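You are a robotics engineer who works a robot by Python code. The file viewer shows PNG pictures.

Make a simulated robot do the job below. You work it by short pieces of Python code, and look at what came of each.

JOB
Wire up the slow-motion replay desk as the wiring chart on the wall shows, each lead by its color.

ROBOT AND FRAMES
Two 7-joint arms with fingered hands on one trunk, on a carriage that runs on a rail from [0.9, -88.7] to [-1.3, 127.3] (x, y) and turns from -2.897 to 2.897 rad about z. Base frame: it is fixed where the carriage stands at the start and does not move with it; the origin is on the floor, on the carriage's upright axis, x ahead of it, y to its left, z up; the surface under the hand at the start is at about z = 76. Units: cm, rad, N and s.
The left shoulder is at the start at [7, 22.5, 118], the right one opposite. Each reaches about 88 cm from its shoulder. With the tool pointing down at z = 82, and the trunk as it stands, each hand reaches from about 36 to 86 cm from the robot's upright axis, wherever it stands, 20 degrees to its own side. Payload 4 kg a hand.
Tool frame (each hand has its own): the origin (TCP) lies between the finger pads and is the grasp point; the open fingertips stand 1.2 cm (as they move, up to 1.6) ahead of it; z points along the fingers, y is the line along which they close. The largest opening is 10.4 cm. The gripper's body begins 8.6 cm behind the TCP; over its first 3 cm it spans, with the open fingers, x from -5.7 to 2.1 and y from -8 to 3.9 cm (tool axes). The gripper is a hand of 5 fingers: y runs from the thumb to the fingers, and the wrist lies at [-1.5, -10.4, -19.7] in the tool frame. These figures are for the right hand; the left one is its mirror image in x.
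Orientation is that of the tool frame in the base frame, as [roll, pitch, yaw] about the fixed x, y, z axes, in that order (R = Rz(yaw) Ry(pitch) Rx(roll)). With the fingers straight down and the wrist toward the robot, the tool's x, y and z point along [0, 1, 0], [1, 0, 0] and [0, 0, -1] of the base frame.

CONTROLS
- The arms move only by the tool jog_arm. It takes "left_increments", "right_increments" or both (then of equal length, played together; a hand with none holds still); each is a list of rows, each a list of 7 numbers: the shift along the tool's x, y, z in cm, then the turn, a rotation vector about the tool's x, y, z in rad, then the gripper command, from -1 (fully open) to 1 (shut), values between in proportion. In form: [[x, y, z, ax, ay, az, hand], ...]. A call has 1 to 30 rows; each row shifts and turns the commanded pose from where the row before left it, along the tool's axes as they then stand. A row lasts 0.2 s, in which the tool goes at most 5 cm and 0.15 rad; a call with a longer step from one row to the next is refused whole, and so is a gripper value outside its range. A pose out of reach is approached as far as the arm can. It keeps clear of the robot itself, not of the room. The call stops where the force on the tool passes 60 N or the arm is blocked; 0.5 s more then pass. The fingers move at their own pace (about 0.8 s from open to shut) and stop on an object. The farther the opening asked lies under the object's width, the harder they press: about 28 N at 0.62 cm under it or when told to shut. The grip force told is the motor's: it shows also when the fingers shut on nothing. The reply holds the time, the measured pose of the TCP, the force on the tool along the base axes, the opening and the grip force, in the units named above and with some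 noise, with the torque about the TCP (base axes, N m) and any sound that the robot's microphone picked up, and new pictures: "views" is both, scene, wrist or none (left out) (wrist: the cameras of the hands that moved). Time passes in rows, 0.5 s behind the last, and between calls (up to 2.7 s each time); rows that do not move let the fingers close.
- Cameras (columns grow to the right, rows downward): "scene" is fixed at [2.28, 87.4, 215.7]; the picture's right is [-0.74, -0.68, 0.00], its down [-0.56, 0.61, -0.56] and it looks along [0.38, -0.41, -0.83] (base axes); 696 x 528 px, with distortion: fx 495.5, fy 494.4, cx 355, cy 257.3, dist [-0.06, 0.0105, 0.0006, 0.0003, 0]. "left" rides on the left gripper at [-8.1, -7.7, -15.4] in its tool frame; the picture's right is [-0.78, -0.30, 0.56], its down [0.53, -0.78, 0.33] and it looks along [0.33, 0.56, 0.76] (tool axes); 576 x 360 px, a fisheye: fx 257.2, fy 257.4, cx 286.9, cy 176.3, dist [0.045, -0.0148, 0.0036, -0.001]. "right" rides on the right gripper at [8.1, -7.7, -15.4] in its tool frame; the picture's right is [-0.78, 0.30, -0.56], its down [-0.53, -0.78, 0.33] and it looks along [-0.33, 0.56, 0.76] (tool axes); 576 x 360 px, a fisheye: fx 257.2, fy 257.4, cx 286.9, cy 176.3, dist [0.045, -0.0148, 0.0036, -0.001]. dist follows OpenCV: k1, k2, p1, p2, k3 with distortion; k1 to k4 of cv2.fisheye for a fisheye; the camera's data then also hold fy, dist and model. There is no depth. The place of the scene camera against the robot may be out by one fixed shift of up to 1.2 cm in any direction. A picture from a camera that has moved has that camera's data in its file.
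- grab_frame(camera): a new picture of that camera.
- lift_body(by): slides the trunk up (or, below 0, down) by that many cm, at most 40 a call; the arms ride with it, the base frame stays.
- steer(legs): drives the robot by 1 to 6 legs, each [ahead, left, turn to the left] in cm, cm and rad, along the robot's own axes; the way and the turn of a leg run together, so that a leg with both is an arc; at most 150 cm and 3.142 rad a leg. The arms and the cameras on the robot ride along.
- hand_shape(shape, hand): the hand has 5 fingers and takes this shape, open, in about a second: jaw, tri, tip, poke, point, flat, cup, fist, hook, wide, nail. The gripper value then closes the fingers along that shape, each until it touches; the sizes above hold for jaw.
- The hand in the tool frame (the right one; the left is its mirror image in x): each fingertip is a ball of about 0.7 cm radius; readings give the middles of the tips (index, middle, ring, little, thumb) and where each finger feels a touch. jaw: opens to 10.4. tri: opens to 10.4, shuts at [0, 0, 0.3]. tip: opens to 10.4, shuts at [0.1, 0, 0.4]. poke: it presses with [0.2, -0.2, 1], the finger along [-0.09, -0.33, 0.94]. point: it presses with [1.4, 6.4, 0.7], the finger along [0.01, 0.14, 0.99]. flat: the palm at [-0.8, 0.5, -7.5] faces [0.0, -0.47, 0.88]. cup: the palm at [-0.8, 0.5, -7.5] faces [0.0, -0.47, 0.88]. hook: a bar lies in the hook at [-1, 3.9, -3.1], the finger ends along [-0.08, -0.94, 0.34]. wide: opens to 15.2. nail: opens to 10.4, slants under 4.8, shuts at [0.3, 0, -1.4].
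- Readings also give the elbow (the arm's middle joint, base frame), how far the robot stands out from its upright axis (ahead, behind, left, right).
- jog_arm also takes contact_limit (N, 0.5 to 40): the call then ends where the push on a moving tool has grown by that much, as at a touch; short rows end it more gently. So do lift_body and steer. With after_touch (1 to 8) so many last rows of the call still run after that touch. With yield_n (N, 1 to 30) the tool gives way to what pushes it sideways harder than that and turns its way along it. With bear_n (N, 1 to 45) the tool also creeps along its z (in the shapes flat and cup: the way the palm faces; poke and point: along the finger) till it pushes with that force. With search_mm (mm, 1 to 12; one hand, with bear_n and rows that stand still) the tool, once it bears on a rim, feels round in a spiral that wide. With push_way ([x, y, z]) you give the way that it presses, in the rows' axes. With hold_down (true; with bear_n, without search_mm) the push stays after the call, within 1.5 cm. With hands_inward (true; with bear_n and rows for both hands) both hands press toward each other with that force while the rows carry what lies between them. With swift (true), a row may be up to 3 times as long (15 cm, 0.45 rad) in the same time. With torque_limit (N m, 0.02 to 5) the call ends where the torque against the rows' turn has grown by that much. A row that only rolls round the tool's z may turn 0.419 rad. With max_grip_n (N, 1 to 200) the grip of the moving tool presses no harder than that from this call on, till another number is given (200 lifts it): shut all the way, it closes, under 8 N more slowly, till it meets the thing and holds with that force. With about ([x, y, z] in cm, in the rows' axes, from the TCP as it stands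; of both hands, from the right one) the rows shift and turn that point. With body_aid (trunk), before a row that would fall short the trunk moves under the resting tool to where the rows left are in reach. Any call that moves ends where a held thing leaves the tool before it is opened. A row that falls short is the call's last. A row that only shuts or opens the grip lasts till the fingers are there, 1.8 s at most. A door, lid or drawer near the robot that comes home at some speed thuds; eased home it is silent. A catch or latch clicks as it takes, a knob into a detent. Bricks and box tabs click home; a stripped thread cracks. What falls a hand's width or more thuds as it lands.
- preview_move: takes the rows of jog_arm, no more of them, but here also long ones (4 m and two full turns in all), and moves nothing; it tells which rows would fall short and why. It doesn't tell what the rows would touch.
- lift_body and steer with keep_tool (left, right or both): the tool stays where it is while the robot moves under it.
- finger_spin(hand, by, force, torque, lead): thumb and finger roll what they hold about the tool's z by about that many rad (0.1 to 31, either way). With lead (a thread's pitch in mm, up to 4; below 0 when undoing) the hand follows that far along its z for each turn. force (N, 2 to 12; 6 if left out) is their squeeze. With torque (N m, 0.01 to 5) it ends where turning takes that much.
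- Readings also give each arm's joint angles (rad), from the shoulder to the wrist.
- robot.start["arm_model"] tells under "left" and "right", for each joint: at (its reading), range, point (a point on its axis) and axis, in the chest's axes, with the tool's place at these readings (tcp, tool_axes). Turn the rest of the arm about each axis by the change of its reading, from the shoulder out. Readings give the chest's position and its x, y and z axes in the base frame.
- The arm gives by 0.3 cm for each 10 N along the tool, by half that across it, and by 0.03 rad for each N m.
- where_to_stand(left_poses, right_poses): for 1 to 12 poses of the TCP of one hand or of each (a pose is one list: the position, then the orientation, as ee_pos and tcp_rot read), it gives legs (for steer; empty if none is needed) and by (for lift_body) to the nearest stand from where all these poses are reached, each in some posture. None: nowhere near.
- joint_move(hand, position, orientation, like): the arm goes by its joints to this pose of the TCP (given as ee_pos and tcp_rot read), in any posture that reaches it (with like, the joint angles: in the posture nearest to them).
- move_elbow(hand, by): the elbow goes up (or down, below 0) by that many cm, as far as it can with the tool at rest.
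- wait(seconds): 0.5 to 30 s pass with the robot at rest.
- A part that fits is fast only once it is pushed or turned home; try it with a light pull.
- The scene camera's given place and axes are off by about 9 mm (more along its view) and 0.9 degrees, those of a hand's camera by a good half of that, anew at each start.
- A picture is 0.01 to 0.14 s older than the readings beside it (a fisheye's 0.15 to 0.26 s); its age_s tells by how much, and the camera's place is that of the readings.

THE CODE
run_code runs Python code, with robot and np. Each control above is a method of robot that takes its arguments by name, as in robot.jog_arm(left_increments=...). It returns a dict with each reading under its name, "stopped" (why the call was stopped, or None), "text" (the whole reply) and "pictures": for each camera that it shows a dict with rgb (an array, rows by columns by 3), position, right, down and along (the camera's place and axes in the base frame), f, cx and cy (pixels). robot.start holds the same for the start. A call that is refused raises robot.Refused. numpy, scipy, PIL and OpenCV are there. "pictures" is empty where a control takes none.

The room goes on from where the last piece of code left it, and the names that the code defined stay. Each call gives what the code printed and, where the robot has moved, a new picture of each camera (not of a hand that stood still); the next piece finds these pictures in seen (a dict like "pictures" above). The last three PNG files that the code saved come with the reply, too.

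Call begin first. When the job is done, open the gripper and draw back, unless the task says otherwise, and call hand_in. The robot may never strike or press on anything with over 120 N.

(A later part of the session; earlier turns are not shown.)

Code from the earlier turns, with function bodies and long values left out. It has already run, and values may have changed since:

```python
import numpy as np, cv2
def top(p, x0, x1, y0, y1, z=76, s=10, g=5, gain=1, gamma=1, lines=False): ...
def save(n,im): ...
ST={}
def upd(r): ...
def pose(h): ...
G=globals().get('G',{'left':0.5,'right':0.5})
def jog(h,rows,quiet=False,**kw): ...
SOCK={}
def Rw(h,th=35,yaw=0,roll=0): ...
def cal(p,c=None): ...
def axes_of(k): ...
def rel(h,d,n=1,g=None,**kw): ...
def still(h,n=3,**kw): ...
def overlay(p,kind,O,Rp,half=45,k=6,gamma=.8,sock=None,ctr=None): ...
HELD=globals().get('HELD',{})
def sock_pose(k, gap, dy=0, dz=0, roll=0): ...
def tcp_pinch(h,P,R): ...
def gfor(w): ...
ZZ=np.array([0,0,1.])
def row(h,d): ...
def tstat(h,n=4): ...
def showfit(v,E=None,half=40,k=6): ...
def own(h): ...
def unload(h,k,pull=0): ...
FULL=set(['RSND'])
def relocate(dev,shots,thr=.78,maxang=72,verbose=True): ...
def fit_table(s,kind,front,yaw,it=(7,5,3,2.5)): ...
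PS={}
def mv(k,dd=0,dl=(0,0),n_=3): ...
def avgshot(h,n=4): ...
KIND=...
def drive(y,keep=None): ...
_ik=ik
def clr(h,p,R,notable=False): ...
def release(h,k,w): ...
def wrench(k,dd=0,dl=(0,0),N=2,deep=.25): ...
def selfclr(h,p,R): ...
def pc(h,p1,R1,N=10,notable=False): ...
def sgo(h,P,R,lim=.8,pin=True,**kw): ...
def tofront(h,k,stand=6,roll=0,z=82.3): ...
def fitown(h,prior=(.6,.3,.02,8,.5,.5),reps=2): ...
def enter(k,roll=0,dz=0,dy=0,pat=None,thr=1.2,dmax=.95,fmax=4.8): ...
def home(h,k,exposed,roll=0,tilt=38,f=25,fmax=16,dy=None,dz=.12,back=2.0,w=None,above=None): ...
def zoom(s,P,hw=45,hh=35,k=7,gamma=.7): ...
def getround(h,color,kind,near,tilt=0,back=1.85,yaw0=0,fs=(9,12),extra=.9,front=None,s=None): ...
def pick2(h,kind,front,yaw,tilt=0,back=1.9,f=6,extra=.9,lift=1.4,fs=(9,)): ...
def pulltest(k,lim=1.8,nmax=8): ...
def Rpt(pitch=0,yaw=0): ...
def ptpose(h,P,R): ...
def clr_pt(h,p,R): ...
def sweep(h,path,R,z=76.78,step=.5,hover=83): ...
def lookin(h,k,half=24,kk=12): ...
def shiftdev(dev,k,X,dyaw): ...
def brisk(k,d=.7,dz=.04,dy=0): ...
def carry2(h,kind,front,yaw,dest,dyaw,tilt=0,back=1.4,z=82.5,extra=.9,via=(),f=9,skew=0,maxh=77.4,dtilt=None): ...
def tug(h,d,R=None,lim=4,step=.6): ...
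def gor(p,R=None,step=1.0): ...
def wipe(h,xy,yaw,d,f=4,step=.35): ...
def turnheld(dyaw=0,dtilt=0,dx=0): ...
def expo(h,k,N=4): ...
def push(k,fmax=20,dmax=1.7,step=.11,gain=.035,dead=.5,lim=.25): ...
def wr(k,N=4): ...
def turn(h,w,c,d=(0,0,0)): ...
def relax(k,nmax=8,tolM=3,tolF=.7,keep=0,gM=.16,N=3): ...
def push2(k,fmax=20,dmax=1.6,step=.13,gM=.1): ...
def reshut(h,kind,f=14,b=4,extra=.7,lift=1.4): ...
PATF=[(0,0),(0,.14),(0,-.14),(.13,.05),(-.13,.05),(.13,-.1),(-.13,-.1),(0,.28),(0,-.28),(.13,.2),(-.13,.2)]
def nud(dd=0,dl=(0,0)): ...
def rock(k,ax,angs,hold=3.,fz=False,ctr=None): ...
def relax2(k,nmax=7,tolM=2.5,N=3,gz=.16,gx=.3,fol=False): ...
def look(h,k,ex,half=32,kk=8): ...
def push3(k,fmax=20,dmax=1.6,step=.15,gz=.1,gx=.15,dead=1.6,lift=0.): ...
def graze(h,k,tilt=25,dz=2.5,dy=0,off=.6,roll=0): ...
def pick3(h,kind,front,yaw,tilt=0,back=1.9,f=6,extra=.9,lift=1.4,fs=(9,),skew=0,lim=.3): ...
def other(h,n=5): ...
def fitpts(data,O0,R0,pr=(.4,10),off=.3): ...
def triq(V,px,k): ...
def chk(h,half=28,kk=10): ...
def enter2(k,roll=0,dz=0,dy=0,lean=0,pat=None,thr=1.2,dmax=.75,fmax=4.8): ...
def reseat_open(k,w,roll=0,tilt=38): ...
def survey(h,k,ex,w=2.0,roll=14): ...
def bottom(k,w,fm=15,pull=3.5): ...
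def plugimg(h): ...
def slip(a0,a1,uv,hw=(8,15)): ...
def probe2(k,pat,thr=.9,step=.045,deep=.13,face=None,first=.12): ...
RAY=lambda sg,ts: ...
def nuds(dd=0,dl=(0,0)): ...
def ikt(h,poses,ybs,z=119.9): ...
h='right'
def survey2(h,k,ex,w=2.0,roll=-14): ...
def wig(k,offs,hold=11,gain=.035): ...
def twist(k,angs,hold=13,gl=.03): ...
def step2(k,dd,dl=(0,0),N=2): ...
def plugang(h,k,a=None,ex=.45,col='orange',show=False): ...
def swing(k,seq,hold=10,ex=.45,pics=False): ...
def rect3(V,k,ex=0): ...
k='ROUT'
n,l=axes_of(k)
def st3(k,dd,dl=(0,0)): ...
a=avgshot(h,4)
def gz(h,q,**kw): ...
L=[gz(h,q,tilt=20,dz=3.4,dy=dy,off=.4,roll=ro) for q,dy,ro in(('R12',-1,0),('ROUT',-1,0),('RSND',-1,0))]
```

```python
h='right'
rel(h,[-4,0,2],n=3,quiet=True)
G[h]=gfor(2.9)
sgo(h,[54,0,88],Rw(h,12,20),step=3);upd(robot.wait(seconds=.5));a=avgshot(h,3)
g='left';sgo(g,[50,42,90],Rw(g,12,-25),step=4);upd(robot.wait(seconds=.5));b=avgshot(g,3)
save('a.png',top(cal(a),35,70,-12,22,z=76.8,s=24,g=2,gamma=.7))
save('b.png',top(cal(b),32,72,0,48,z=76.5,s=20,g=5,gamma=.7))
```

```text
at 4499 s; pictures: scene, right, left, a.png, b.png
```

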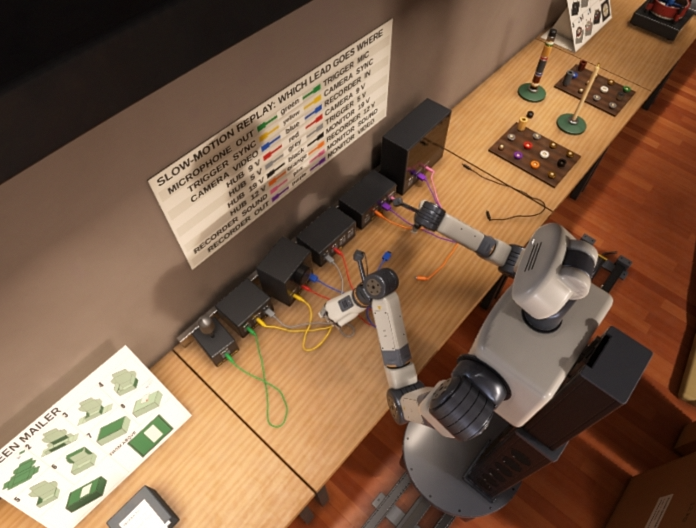

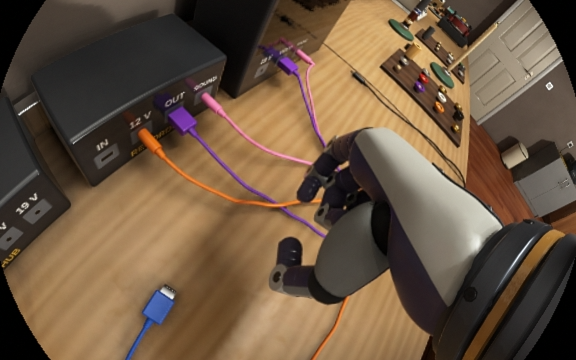

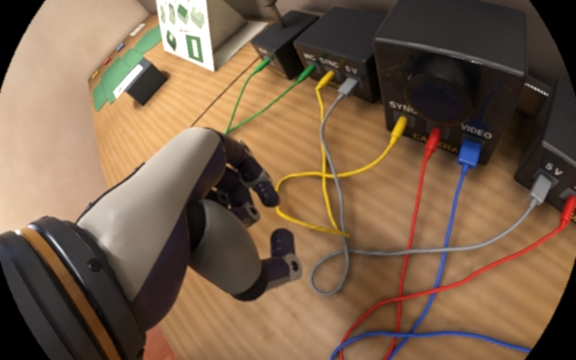

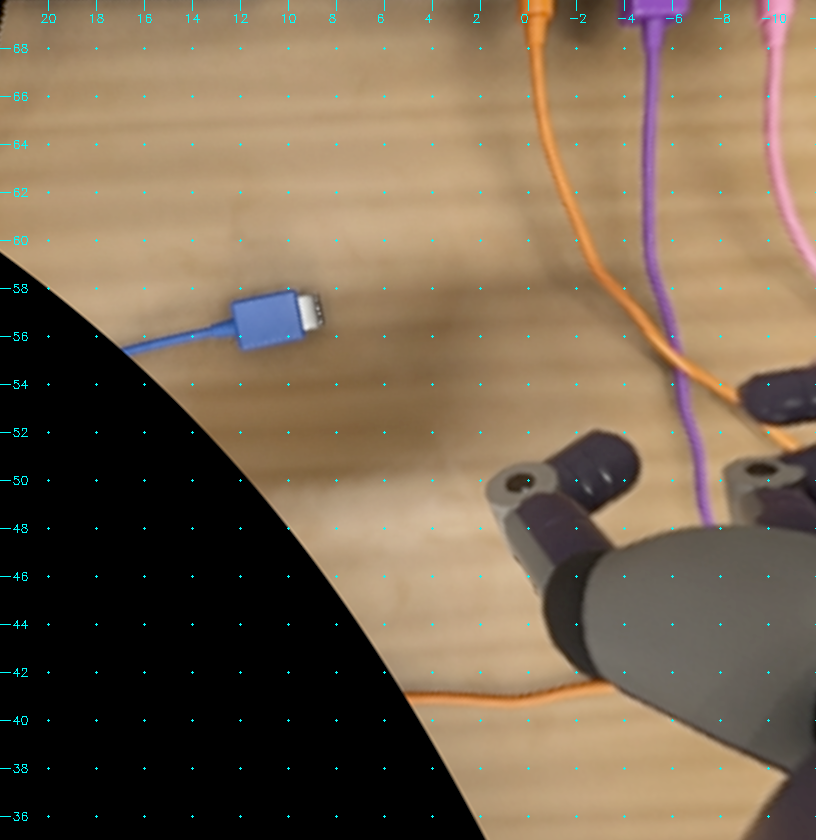

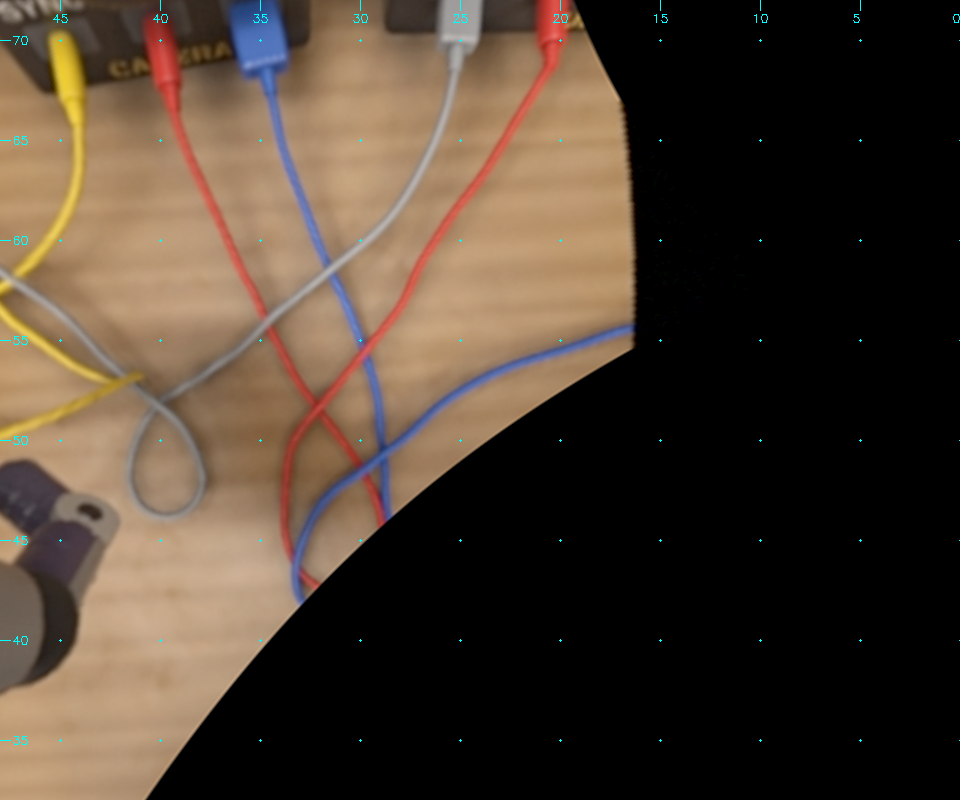

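```python
g='left';sgo(g,[48,66,93],Rw(g,20,-15),step=4)
h='right';q=np.array(ST[h+'_joint angles'])
for P,yw in(([55,5,86],0),([56,9,85],-25),([56,10,84],-50),([56.6,11.3,82],-65),([56.6,11.3,80],-79),([56.6,11.3,76.7],-79)):
    R=Rw(h,0,yw);p=tcp_pinch(h,P,R);q,e,ea,m,pts=_ik(h,p,R,q,None,None,120);print(yw,np.round(q,2),'%.2f %.2f'%(e,m),clr(h,p,R,True)[0],selfclr(h,p,R).__round__(1),'elbow',pts[3].round(0))
print([j['range'] for j in robot.start['arm_model']['right']['joints']] if 'joints' in robot.start['arm_model']['right'] else robot.start['arm_model']['right'].keys())
```

```text
0 [ 0.48 -0.28  0.08  1.57 -1.01 -1.89  1.23] 0.00 0.12 (11.87, 'plug', 0) 35.0 elbow [24. 17. 92.]
-25 [ 0.65 -0.38  0.23  1.26 -1.15 -1.99  1.69] 1.43 0.02 (11.68, 'H', 3) 32.7 elbow [28. 20. 96.]
-50 [ 0.84 -0.38  0.57  1.04 -1.27 -1.99  2.11] 6.30 0.02 (10.2, 'H', 4) 35.1 elbow [ 32.  19. 100.]
-65 [ 1.05 -0.38  1.09  0.86 -1.52 -1.93  2.41] 9.01 0.02 (8.57, 'H', 4) 37.0 elbow [ 35.  19. 105.]
-79 [ 1.22 -0.38  1.56  0.67 -1.74 -1.83  2.73] 2.96 0.02 (7.63, 'H', 16) 40.0 elbow [ 37.  19. 109.]
-79 [ 1.15 -0.35  1.47  0.5  -1.63 -1.81  2.82] 0.00 0.06 (5.07, 'H', 16) 40.9 elbow [ 37.  17. 107.]
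dict_keys(['at', 'range', 'point', 'axis', 'slides', 'tcp', 'tool_axes'])
at 4501 s; pictures: scene, left
```

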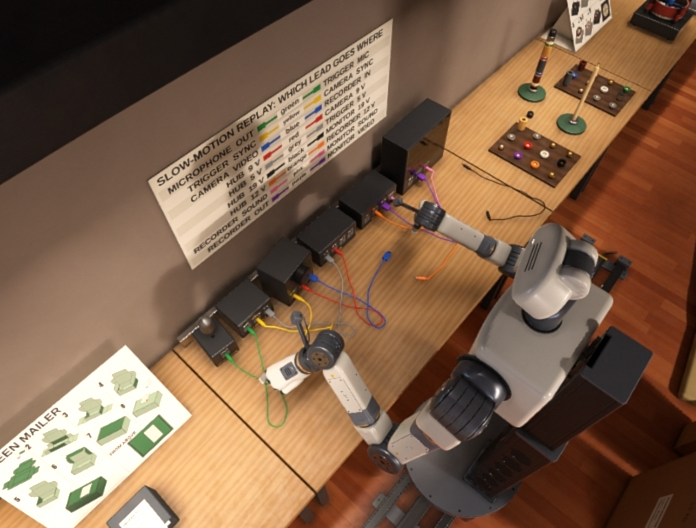

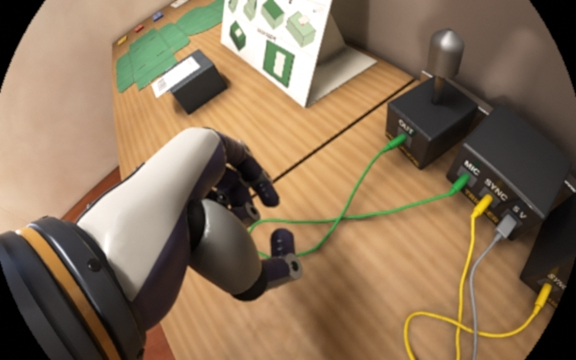

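```python
print(robot.start['arm_model']['right']['range'])
for yb in(42,50,58):
  for zc in(119.9,128):
    q=np.array(ST[h+'_joint angles']);out=[]
    for P,yw in(([55,5,84],0),([56,8,83],-25),([56,10,82],-50),([56.6,11.3,81],-65),([56.6,11.3,80.5],-79),([56.6,11.3,76.7],-79),([66,5.3,80],0)):
        R=Rw(h,0,yw);p=tcp_pinch(h,P,R);q,e,ea,m,pts=_ik(h,p,R,q,np.array([0,yb,zc]),None,120);out.append('%.1f/%.2f'%(e,m))
    print(yb,zc,out)
```

```text
[[-1.15192, 2.96706], [-0.40143, 2.56563], [-2.56563, 2.56563], [0.03491, 2.51327], [-2.86234, 2.86234], [-2.00713, 2.00713], [-3.00197, 3.00197]]
42 119.9 ['0.0/0.24', '0.0/0.12', '0.0/0.02', '0.0/0.04', '0.0/0.13', '0.0/0.20', '0.0/0.36']
42 128 ['0.0/0.34', '0.0/0.20', '0.0/0.11', '0.0/0.20', '0.0/0.15', '1.6/0.28', '123.3/0.02']
50 119.9 ['0.0/0.32', '0.0/0.20', '0.0/0.13', '0.0/0.20', '0.0/0.22', '0.0/0.23', '0.0/0.41']
50 128 ['0.0/0.42', '0.0/0.28', '0.0/0.24', '0.0/0.34', '0.9/0.27', '2.4/0.32', '117.6/0.02']
58 119.9 ['0.0/0.43', '0.0/0.29', '0.0/0.30', '0.0/0.31', '0.0/0.18', '1.1/0.24', '0.0/0.53']
58 128 ['0.0/0.55', '0.0/0.38', '0.0/0.44', '1.3/0.02', '2.9/0.02', '4.4/0.02', '1.7/0.02']
at 4501 s; pictures: none, as the robot has not moved
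```

```python
g='left';sgo(g,[45,57,97],Rw(g,25,-15),step=4)
drive(50)
h='right'
sgo(h,[55,6,86],Rw(h,5,-20),step=3)
sgo(h,[54,12,83],Rw(h,5,-55),step=3,astep=.08)
sgo(h,[53,13,82],Rw(h,0,-79),step=3,astep=.08);upd(robot.wait(seconds=.5));a=avgshot(h,3)
O,yw,E=fit_table(a,'hdmi',(56.95,9.45),-79,it=(4,3,2.5))
save('b.png',top(cal(a),51,63,4,18,z=77,s=60,g=1,gamma=.7));print(ST[h+'_joint angles'])
```

```text
chest [-0.52, 50.21, 120.0] None
on table: front [56.89  9.33] yaw -79.0 n 79
[0.965, -0.194, 0.962, 0.962, -1.314, -2.012, 2.272]
at 4510 s; pictures: scene, right, left, b.png
```

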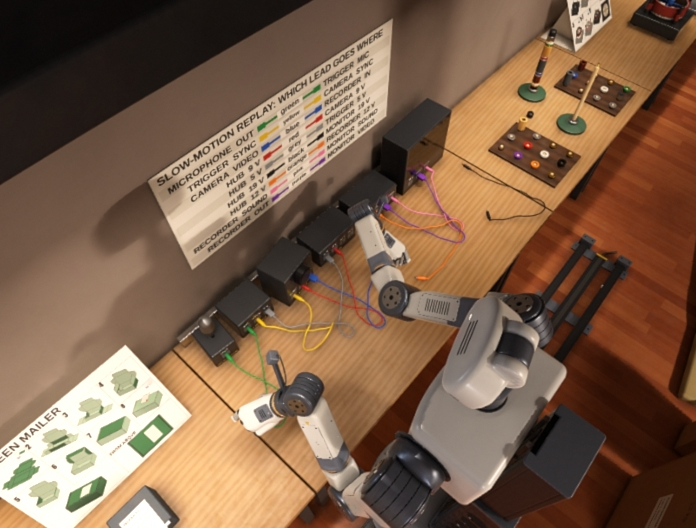

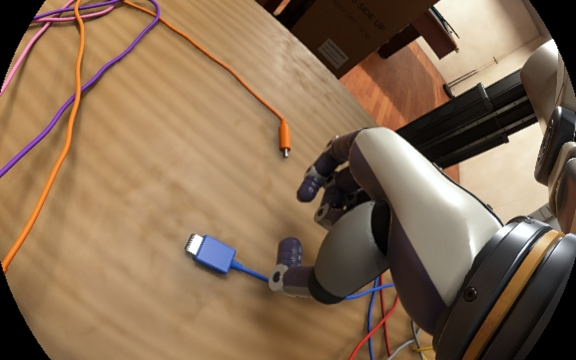

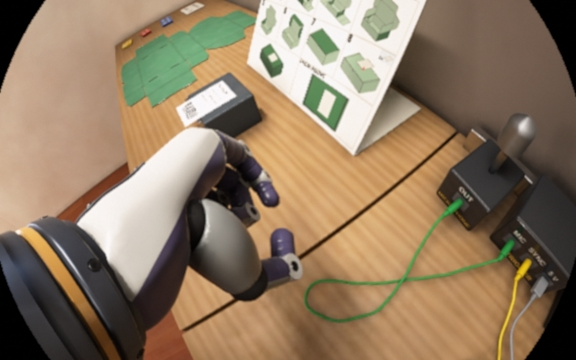

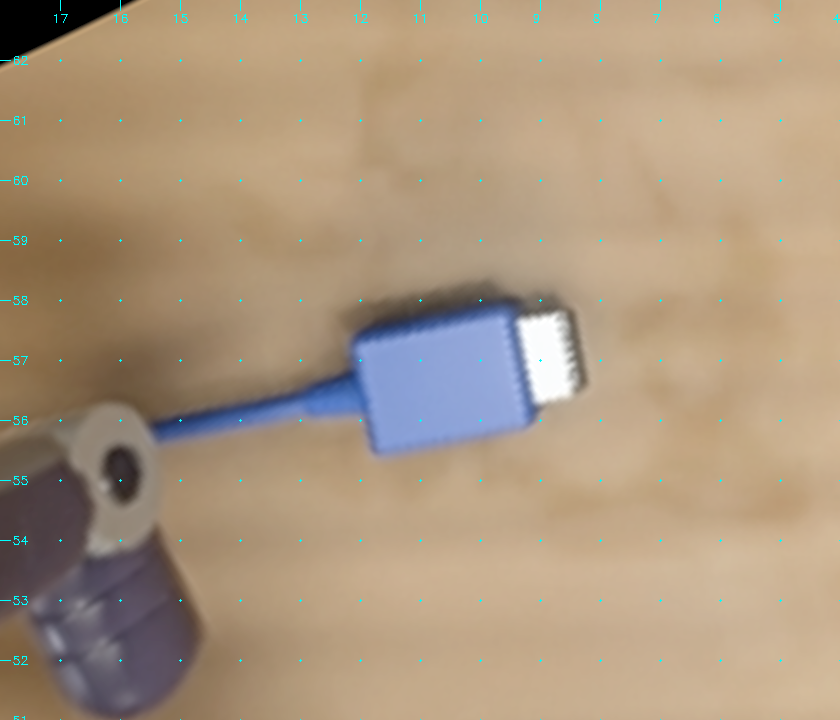

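```python
pick3(h,'hdmi',(56.92,9.28),-79,tilt=0,back=1.95,f=6,fs=(9,12))
save('b.png',chk(h))
```

```text
[(5.1, 'H', 16), (6.28, 'R', 18)]
right p=[56.45 11.61 75.4 ] F=[ 0.22 -0.5   2.54] w=2.92 gf=0.2 | right_touch: [[0.59, 1.82, -0.72], -, -, -, -]
tips [54.3  11.02 76.73 58.76 11.86 76.86]
right p=[56.47 11.62 75.39] F=[-0.27  0.18  3.15] w=1.68 gf=5.8 | right_touch: [[0.19, 1.14, -0.94], -, -, -, [0.19, -1.18, -1.32]]
tips [55.02 11.07 76.81 58.16 11.68 76.95]
on table: front [56.54  9.41] yaw -74.7 n 80
grip 9.0 1.54
grip 12.1 1.46
touch [ 0.11  1.03 -0.98  0.08 -1.11 -1.09] w,gf [ 1.45 12.33] tips [ 0.44  1.48 -1.28  0.25 -1.67 -1.56] others []
O [ 1.89  0.09 -1.21] axis [ 1.   -0.08  0.  ]
at 4524 s; pictures: scene, right, a.png, b.png
```

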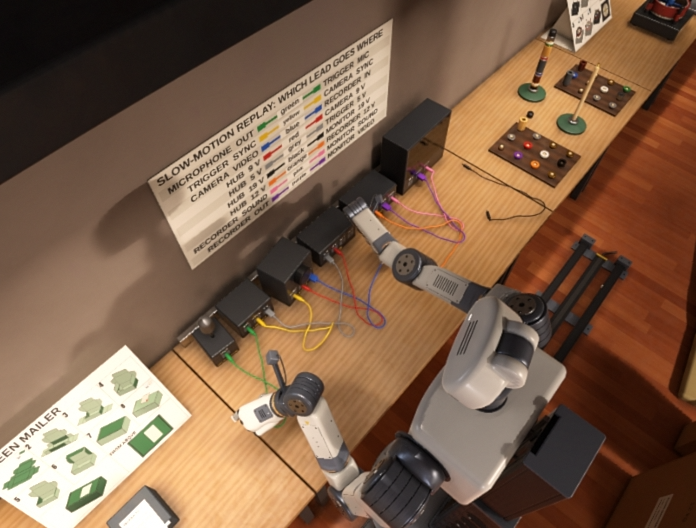

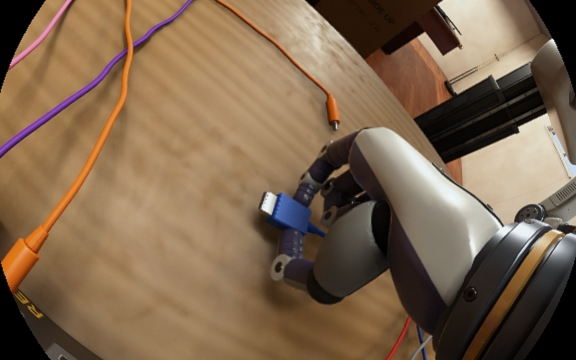

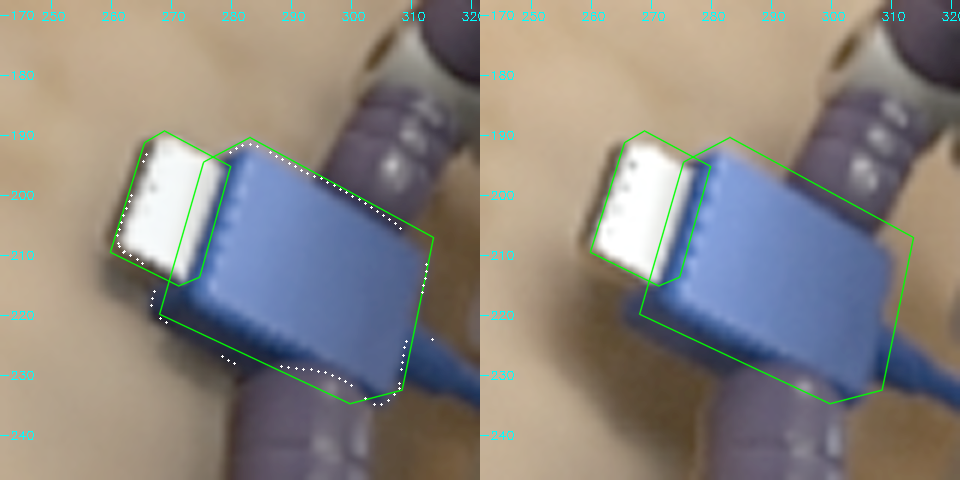

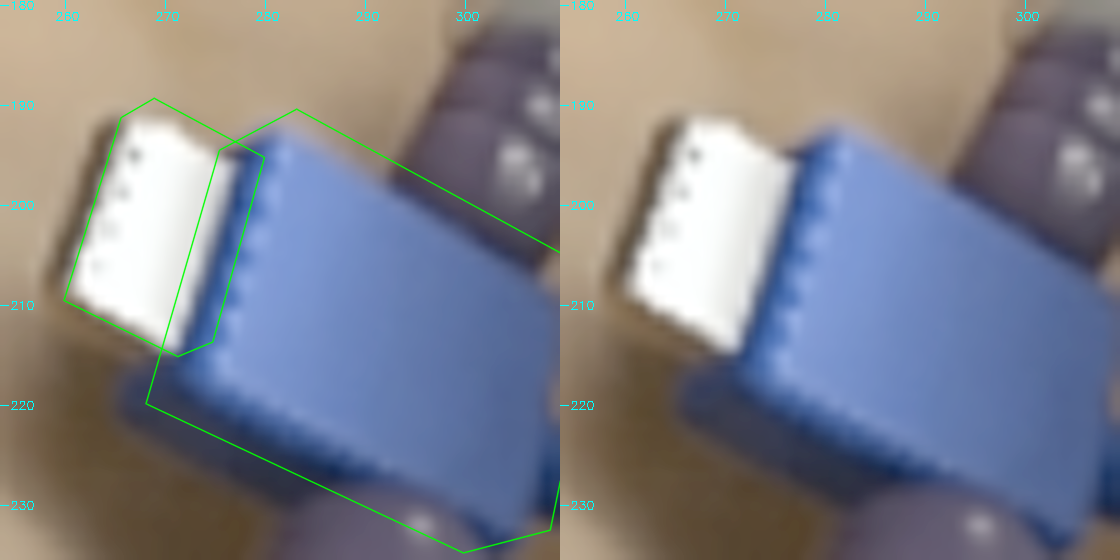

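```python
k='RIN';n,l=axes_of(k)
HELD['O']=HELD['O']+[.03,-.04,.13]
rel(h,[0,0,1.8],n=3,quiet=True)
for P,yw in(([57,10.5,80.2],-60),([57.5,9.2,80.3],-40),([58.5,7.5,80.3],-20),([60,5.8,80.3],-5)):
    sgo(h,P,Rw(h,0,yw),step=1.,astep=.06);tstat(h,2);print(ST[h+'_wrist_force'])
    if ST[h+'_gripper_width']<1: break
save('b.png',chk(h));print(ST[h+'_joint angles'])
```

```text
touch [ 0.08  0.97 -1.01  0.13 -1.08 -1.15] w,gf [ 1.45 12.  ] tips [ 0.44  1.48 -1.28  0.25 -1.67 -1.56] others []
[0.3, 0.0, 0.2]
touch [ 0.01  0.86 -1.02  0.21 -1.17 -1.1 ] w,gf [ 1.49 12.25] tips [ 0.29  1.37 -1.27  0.43 -1.67 -1.36] others []
[-0.1, -0.1, 0.0]
touch [-0.01  0.86 -1.03  0.23 -1.21 -1.13] w,gf [ 1.49 11.75] tips [ 0.29  1.37 -1.27  0.26 -1.71 -1.39] others []
[-0.5, -1.1, -0.5]
touch [-0.13  0.95 -0.86  0.04 -1.06 -1.24] w,gf [ 1.52 12.05] tips [ 0.27  1.53 -1.31  0.22 -1.71 -1.41] others []
[0.5, -0.2, 0.7]
[0.646, 0.052, 0.319, 1.141, -0.78, -1.599, 1.278]
at 4534 s; pictures: scene, right, b.png
```

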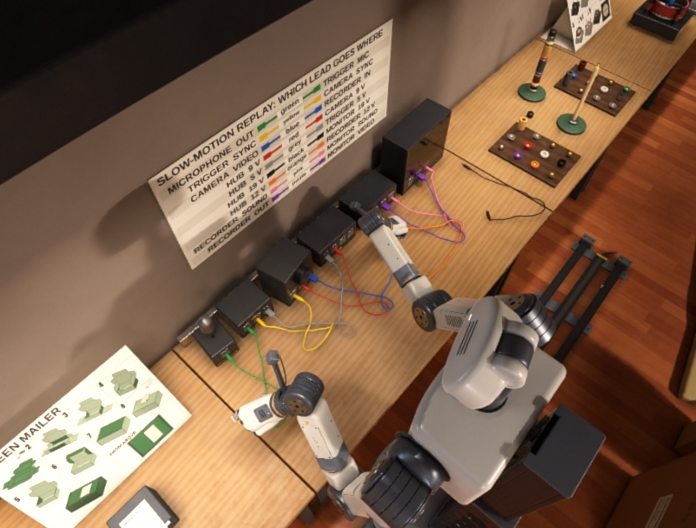

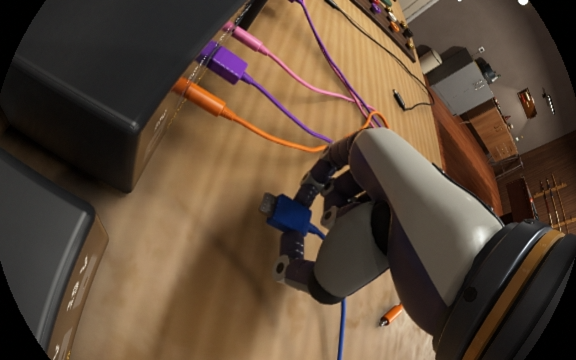

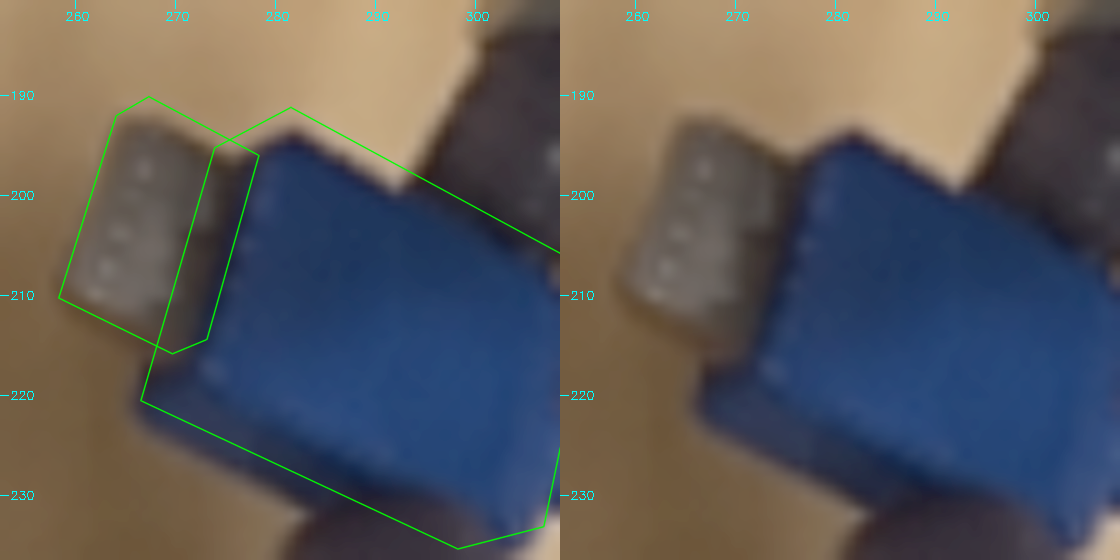

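```python
print(HELD['O'],HELD['R'].round(3))
im=fitown(h);print(HELD['O'],HELD['R'].round(3))
save('a.png',im);save('b.png',chk(h))
for gap in(.3,-.4):
    p,R=sock_pose(k,gap);print(gap,clr(h,p,R))
```

```text
[ 1.92  0.05 -1.08] [[ 1.   -0.08  0.  ]
 [-0.08 -1.   -0.  ]
 [ 0.   -0.   -1.  ]]
fit d [-0.    0.   -0.   -0.11  0.16  0.02] n [(31, 36)] rms 0.75 O [ 1.97 -0.05 -1.07] tilt 0.5 yaw -3.1 anch [ 1.68  0.   -0.  ] off []
[ 1.97 -0.05 -1.07] [[ 1.   -0.05  0.01]
 [-0.05 -1.   -0.  ]
 [ 0.01 -0.   -1.  ]]
0.3 [(0.72, 'plug', 6), (0.86, 'R', 4)]
-0.4 [(0.33, 'R', 4), (0.46, 'H', 4)]
at 4534 s; pictures: a.png, b.png
```

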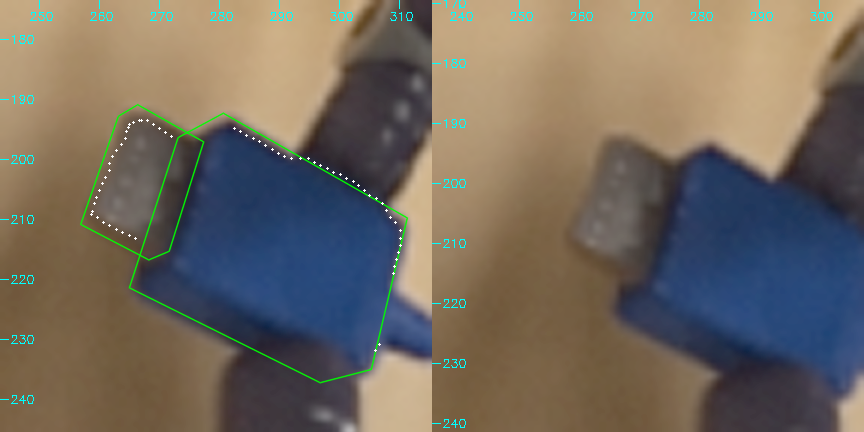

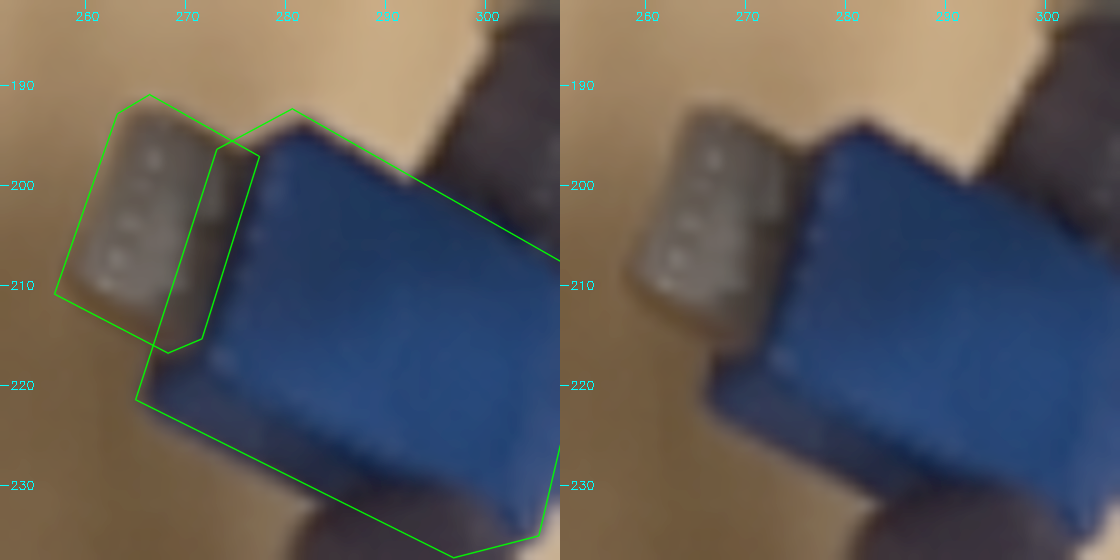

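```python
HELD['O']=HELD['O']+[-.05,0,0]
V=[]
for P,R in(([57,4.5,80.6],Rw(h,6,0)),([56,3,80.6],Rw(h,10,6)),([57,5,80.4],Rw(h,10,0))):
    sgo(h,P,R,step=1.,astep=.05);upd(robot.wait(seconds=.5));V.append(avgshot(h,4))
relocate('R',V)
save('a.png',np.hstack([overlay(cal(v),None,SOCK[k],None,sock=k,half=24,k=9,gamma=.6,ctr=SOCK[k]) for v in V]))
save('b.png',np.vstack([top(cal(V[0]),66,74,-12,10,z=76,s=50,g=1,gamma=.6),top(cal(V[2]),66,74,-12,10,z=84.3,s=50,g=1,gamma=.5)]))
```

```text
R 3 obs, moved [ 0.04 -0.23 -0.05] rms 0.27
{'RIN': array([70.5 ,  5.05, 79.93]), 'R12': array([70.43,  0.65, 79.94]), 'ROUT': array([70.35, -3.77, 79.98]), 'RSND': array([70.3 , -8.19, 79.98])} yaw -0.9
at 4539 s; pictures: scene, right, a.png, b.png
```

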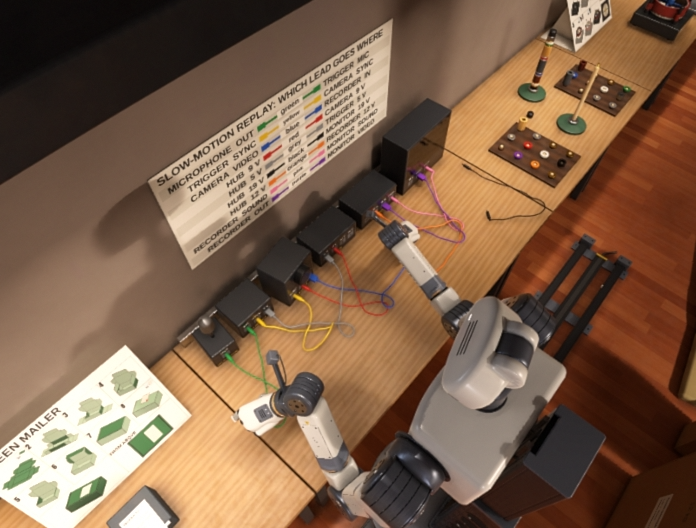

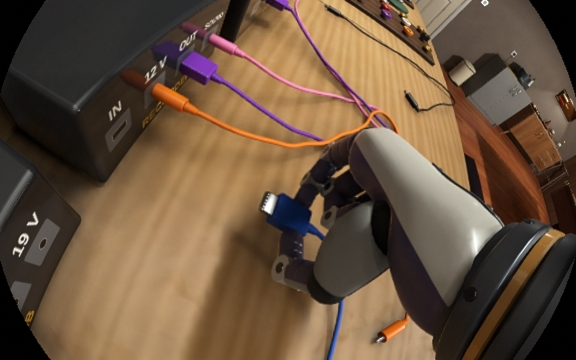

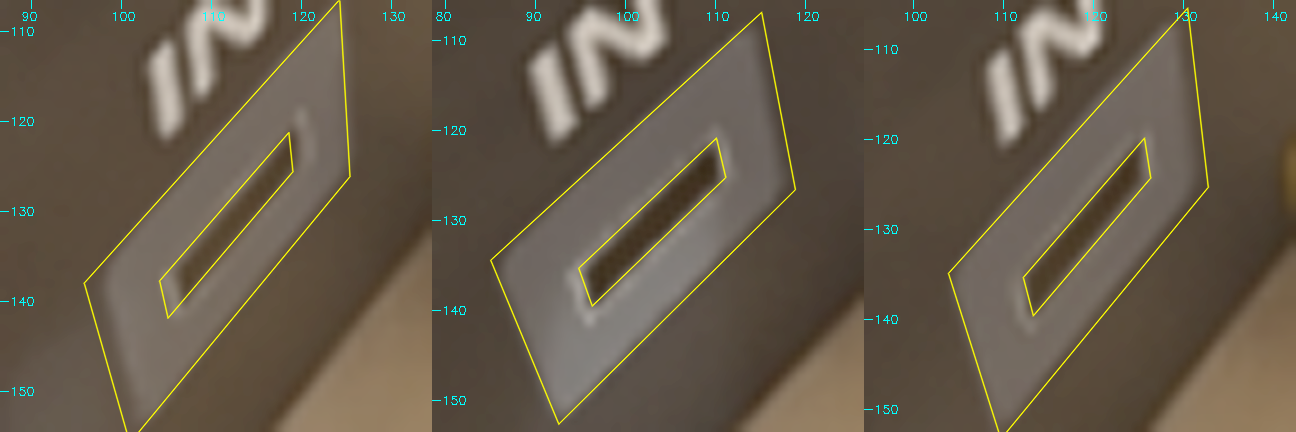

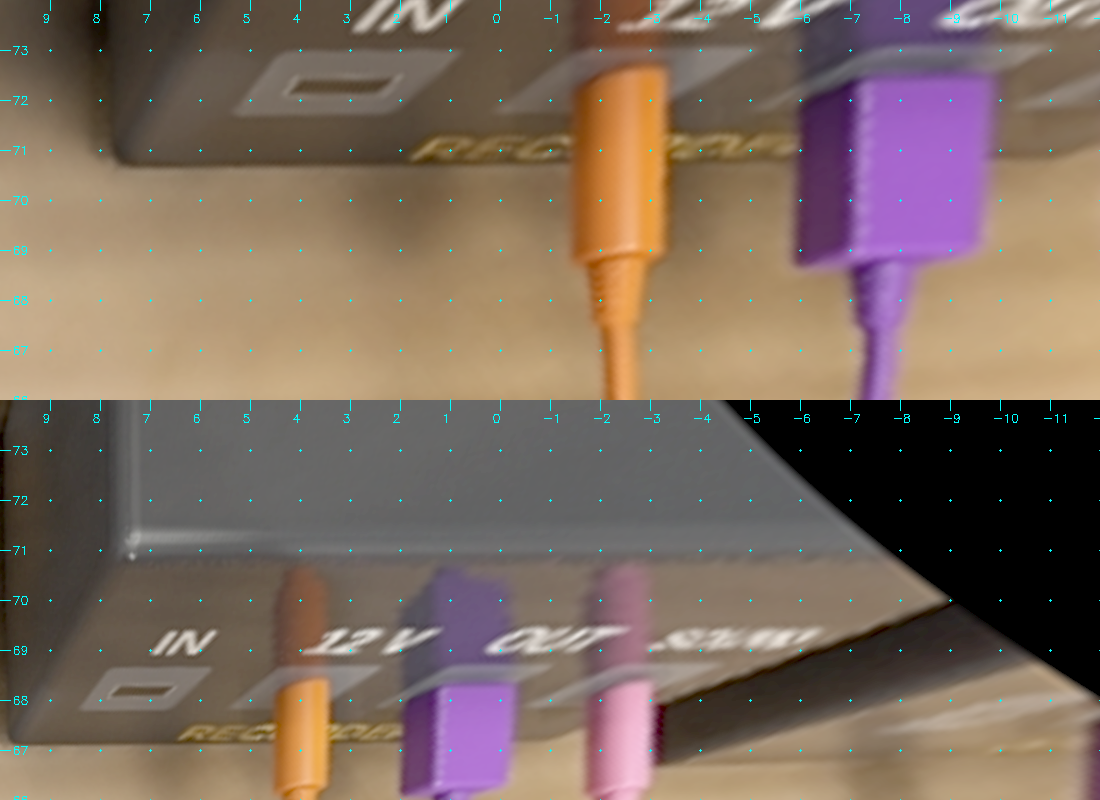

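```python
shiftdev('R','RIN',SOCK['RIN'],.9);n,l=axes_of(k)
p,R=sock_pose(k,6);sgo(h,p,R,pin=False,step=1.,astep=.05);upd(robot.wait(seconds=.5))
save('b.png',chk(h))
ok=enter2(k,roll=0,lean=0,pat=PATF,dmax=.55,fmax=4.2)
```

```text
(0.71, 'plug', 6) 50.4
align err [-0.26 -0.42 -0.15] sd [0.08 0.03 0.1 ]
[0. 0.] touch at -0.22 [-1.77 -0.59 -0.37] 1.51
[0.   0.14] touch at -0.42 [-3.32 -0.09  0.12] 1.48
an earlier spot was deeper
[0. 0.] touch at -0.23 [-1.62  0.01 -0.07] 1.48
True -0.14278772404486106 [0. 0.] -0.4227877240448611
d -0.08 dc -0.27 [0. 0.] F [-3.4  0.3 -0.5] M [-0.01, -0.07, 0.0] w 1.48
d -0.02 dc -0.22 [0. 0.] F [-3.6  0.3  0. ] M [-0.05, -0.03, 0.0] w 1.48
d 0.04 dc -0.19 [0. 0.] F [-4.1  0.7 -0.3] M [-0.02, -0.04, 0.01] w 1.47
d 0.10 dc -0.13 [0.03 0.  ] F [-4.   0.4  0.4] M [-0.01, -0.08, 0.02] w 1.44
d 0.16 dc -0.06 [0.03 0.  ] F [-3.9  0.3  0.2] M [-0.04, -0.05, 0.0] w 1.44
d 0.22 dc -0.04 [0.03 0.  ] F [-4.6 -0.1 -0.2] M [-0.02, -0.06, -0.02] w 1.44
touch [ 0.18  0.96 -1.33  0.22 -1.11 -1.48] w,gf [ 1.44 11.7 ] tips [ 0.31  1.41 -1.37  0.19 -1.62 -1.5 ] others []
[(0.58, 'R', 4), (0.77, 'H', 4)]
at 4568 s; pictures: scene, right, b.png, a.png
```

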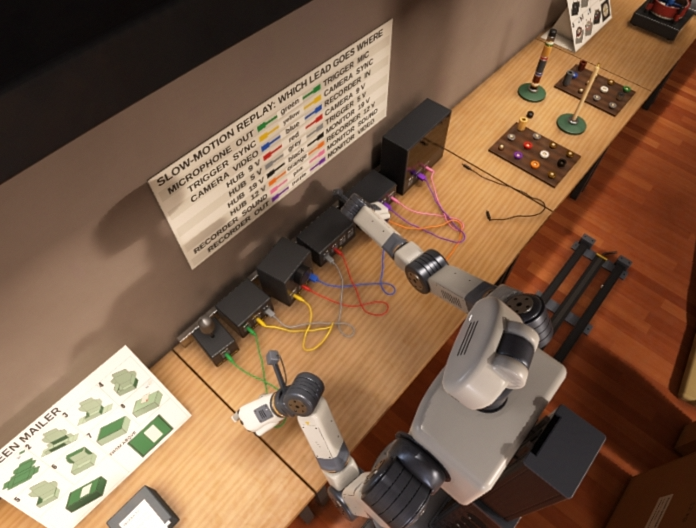

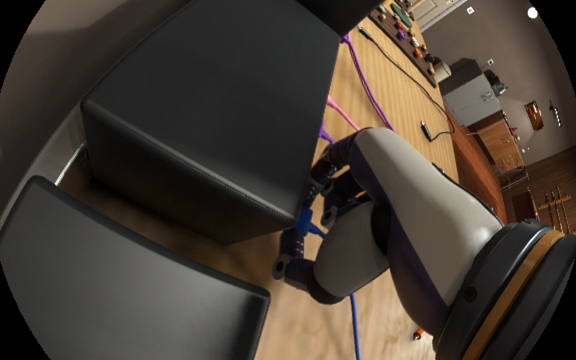

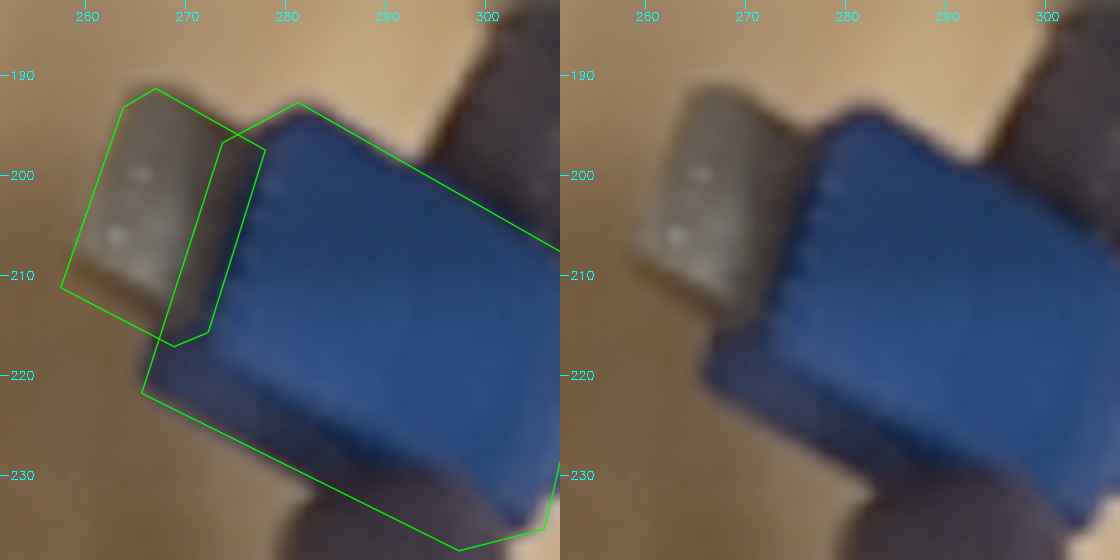

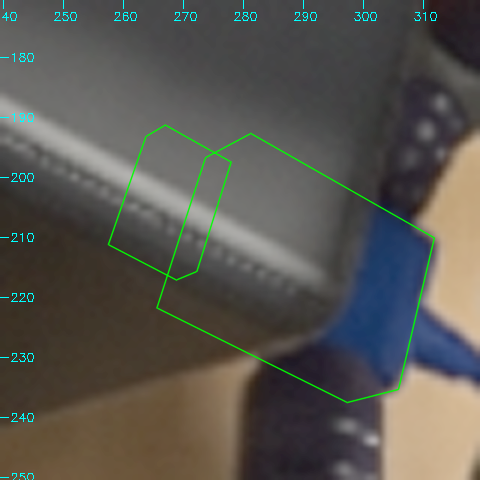

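```python
for i in range(3):
    nud(.06)
    if -PS['F'][0]>5.5: break
tstat(h,2);print(clr(h,*pose(h)))
for i in range(9):
    nud(-.07)
    if PS['F'][0]>2.2: break
```

```text
d 0.28 dc -0.11 [0.03 0.  ] F [-6.9  0.4 -0.1] M [0.01, -0.1, -0.02] w 1.44
touch [ 0.19  0.98 -1.31  0.24 -1.11 -1.53] w,gf [ 1.44 11.85] tips [ 0.31  1.41 -1.37  0.19 -1.62 -1.5 ] others []
[(0.47, 'R', 4), (0.74, 'plug', 6)]
d 0.21 dc -0.01 [0.03 0.  ] F [-3.9  0.5  0.5] M [-0.03, -0.08, 0.0] w 1.44
d 0.14 dc 0.01 [0.03 0.  ] F [-2.4  0.6  0.3] M [0.01, -0.04, 0.0] w 1.44
d 0.07 dc -0.01 [0.03 0.  ] F [-1.5  0.4 -0.2] M [0.0, -0.02, 0.0] w 1.44
d -0.00 dc 0.09 [0.03 0.  ] F [ 1.6  0.7 -0.9] M [0.0, 0.08, 0.03] w 1.43
d -0.07 dc 0.07 [0.03 0.  ] F [ 2.6  0.8 -0.5] M [0.01, 0.03, 0.02] w 1.41
at 4574 s; pictures: scene
```

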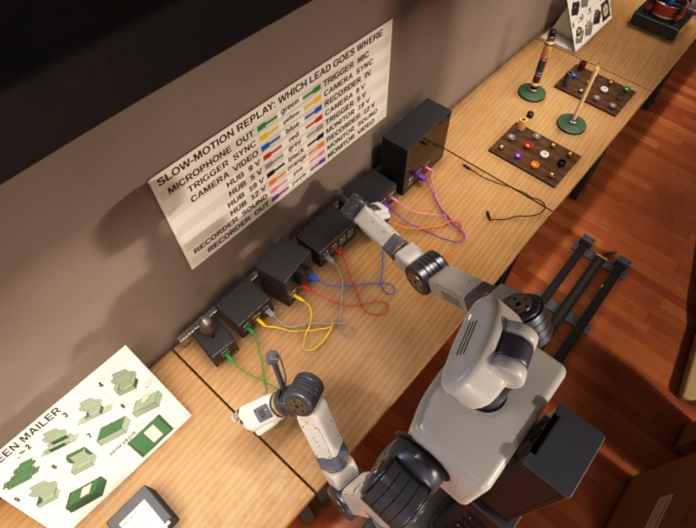

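```python
PS['snap']=False
for i in range(3): nud(.1)
rock(k,'pitch',[-1.5,-3,-1.5,0,1.5,0],hold=6);rock(k,'yaw',[1.5,0,-1.5,0],hold=6);rock(k,'roll',[2,0,-2,0],hold=6);tstat(h,2);print(clr(h,*pose(h)))
save('a.png',showfit(own(h)))
```

```text
d 0.03 dc 0.07 [0.03 0.  ] F [ 0.8  0.9 -0.2] M [-0.01, 0.01, 0.03] w 1.42
d 0.13 dc -0.01 [0.03 0.  ] F [-2.4  0.  -0.7] M [0.0, 0.02, 0.0] w 1.42
d 0.23 dc 0.01 [0.03 0.  ] F [-4.   0.6  0.2] M [-0.01, -0.02, -0.01] w 1.42
pitch -1.5 d 0.31 dc -0.01 [0.05 0.  ] [-5.8  0.1  0.4] [-0.02, -0.09, 0.01]
pitch -3 d 0.32 dc -0.04 [0.05 0.  ] [-6.4  0.4  0.1] [-0.01, -0.09, 0.0]
pitch -1.5 d 0.30 dc 0.06 [0.05 0.  ] [-4.3  1.5 -0.1] [-0.02, -0.05, 0.02]
pitch 0 d 0.37 dc -0.05 [0.1 0. ] [-7.4  1.2 -0. ] [0.0, -0.09, 0.01]
pitch 1.5 d 0.31 dc 0.06 [0.15 0.  ] [-4.5 -0.2 -0.5] [-0.04, -0.1, 0.0]
pitch 0 d 0.37 dc 0.06 [0.15 0.  ] [-5.6 -0.2  0. ] [0.02, -0.09, -0.01]
yaw 1.5 d 0.39 dc 0.05 [0.15 0.  ] [-6.   0.3  0.4] [-0.02, -0.07, 0.01]
yaw 0 d 0.38 dc 0.03 [0.15 0.  ] [-6.3  0.2  0.2] [-0.03, -0.1, 0.01]
yaw -1.5 d 0.37 dc 0.10 [0.15 0.  ] [-4.8  0.5  0.3] [0.01, -0.09, -0.02]
yaw 0 d 0.42 dc -0.01 [0.15 0.  ] [-7.7  0.3  0.5] [-0.03, -0.08, -0.04]
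roll 2 d 0.35 dc 0.06 [0.15 0.  ] [-5.2  0.8 -0. ] [-0.06, -0.08, 0.02]
roll 0 d 0.38 dc 0.12 [0.18 0.  ] [-4.8 -0.4 -0.3] [-0.05, -0.09, -0.03]
roll -2 d 0.43 dc 0.09 [0.18 0.  ] [-6.2  0.   0.1] [0.02, -0.07, -0.04]
roll 0 d 0.42 dc 0.05 [0.18 0.  ] [-6.6 -0.5 -0.2] [-0.03, -0.1, 0.0]
touch [ 0.21  1.   -1.19  0.21 -1.08 -1.29] w,gf [ 1.45 11.85] tips [ 0.31  1.41 -1.37  0.3  -1.56 -1.43] others []
[(0.45, 'R', 4), (0.51, 'H', 4)]
at 4597 s; pictures: scene, right, a.png
```

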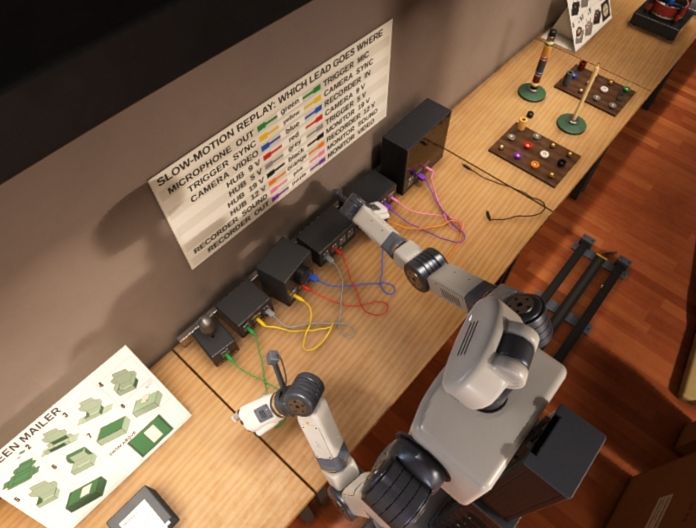

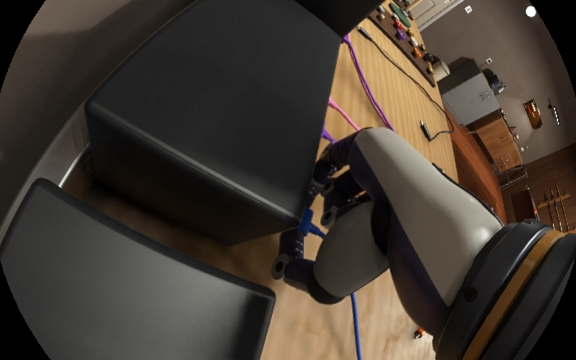

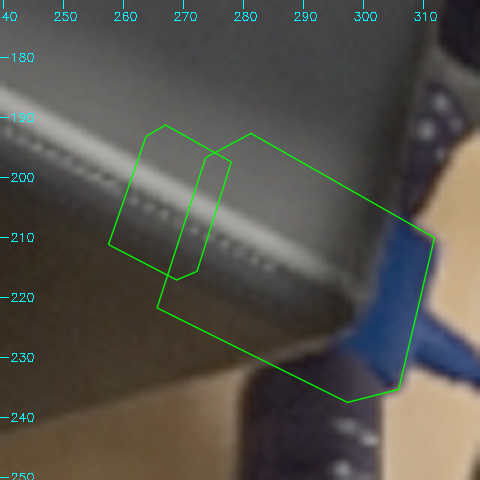

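```python
unload(h,k);G[h]=gfor(2.3);r=still(h,n=4);HELD['on']=False
jog(h,[row(h,-n*.2+ZZ*.45)]*4,quiet=True,contact_limit=3)
V=[]
for R,P in((Rw(h,25,0,0),SOCK[k]-n*6+[0,0,3.2]),(Rw(h,30,50,-20),SOCK[k]-n*9+l+[0,0,3]),(Rw(h,55,10,-45),SOCK[k]-n*6.5-l+[0,0,3.5]),(Rw(h,35,0,0),SOCK[k]-n*5.5+[0,0,2.3])):
    try: sgo(h,P,R,step=2,lim=.4)
    except Exception as e: print(e);continue
    upd(robot.wait(seconds=.5));V.append(avgshot(h,4))
Rp=np.array([n,l,ZZ]).T
save('a.png',np.vstack([np.hstack([overlay(cal(a),kd,SOCK[k]-n*.4,Rp if kd else None,sock=k if kd else None,half=32,k=6,gamma=.6,ctr=SOCK[k]-n*1.6) for a in V]) for kd in(KIND[k],None)]))
save('b.png',top(cal(V[-1]),62,72,-6,9,z=80.45,s=70,g=1,gamma=.6))
```

```text
force [-0.61 -0.49 -0.2 ]
right p=[67.81  5.41 79.07] F=[ 0.04 -0.02 -0.07] w=2.28 gf=0.1
at 4611 s; pictures: scene, right, a.png, b.png
```

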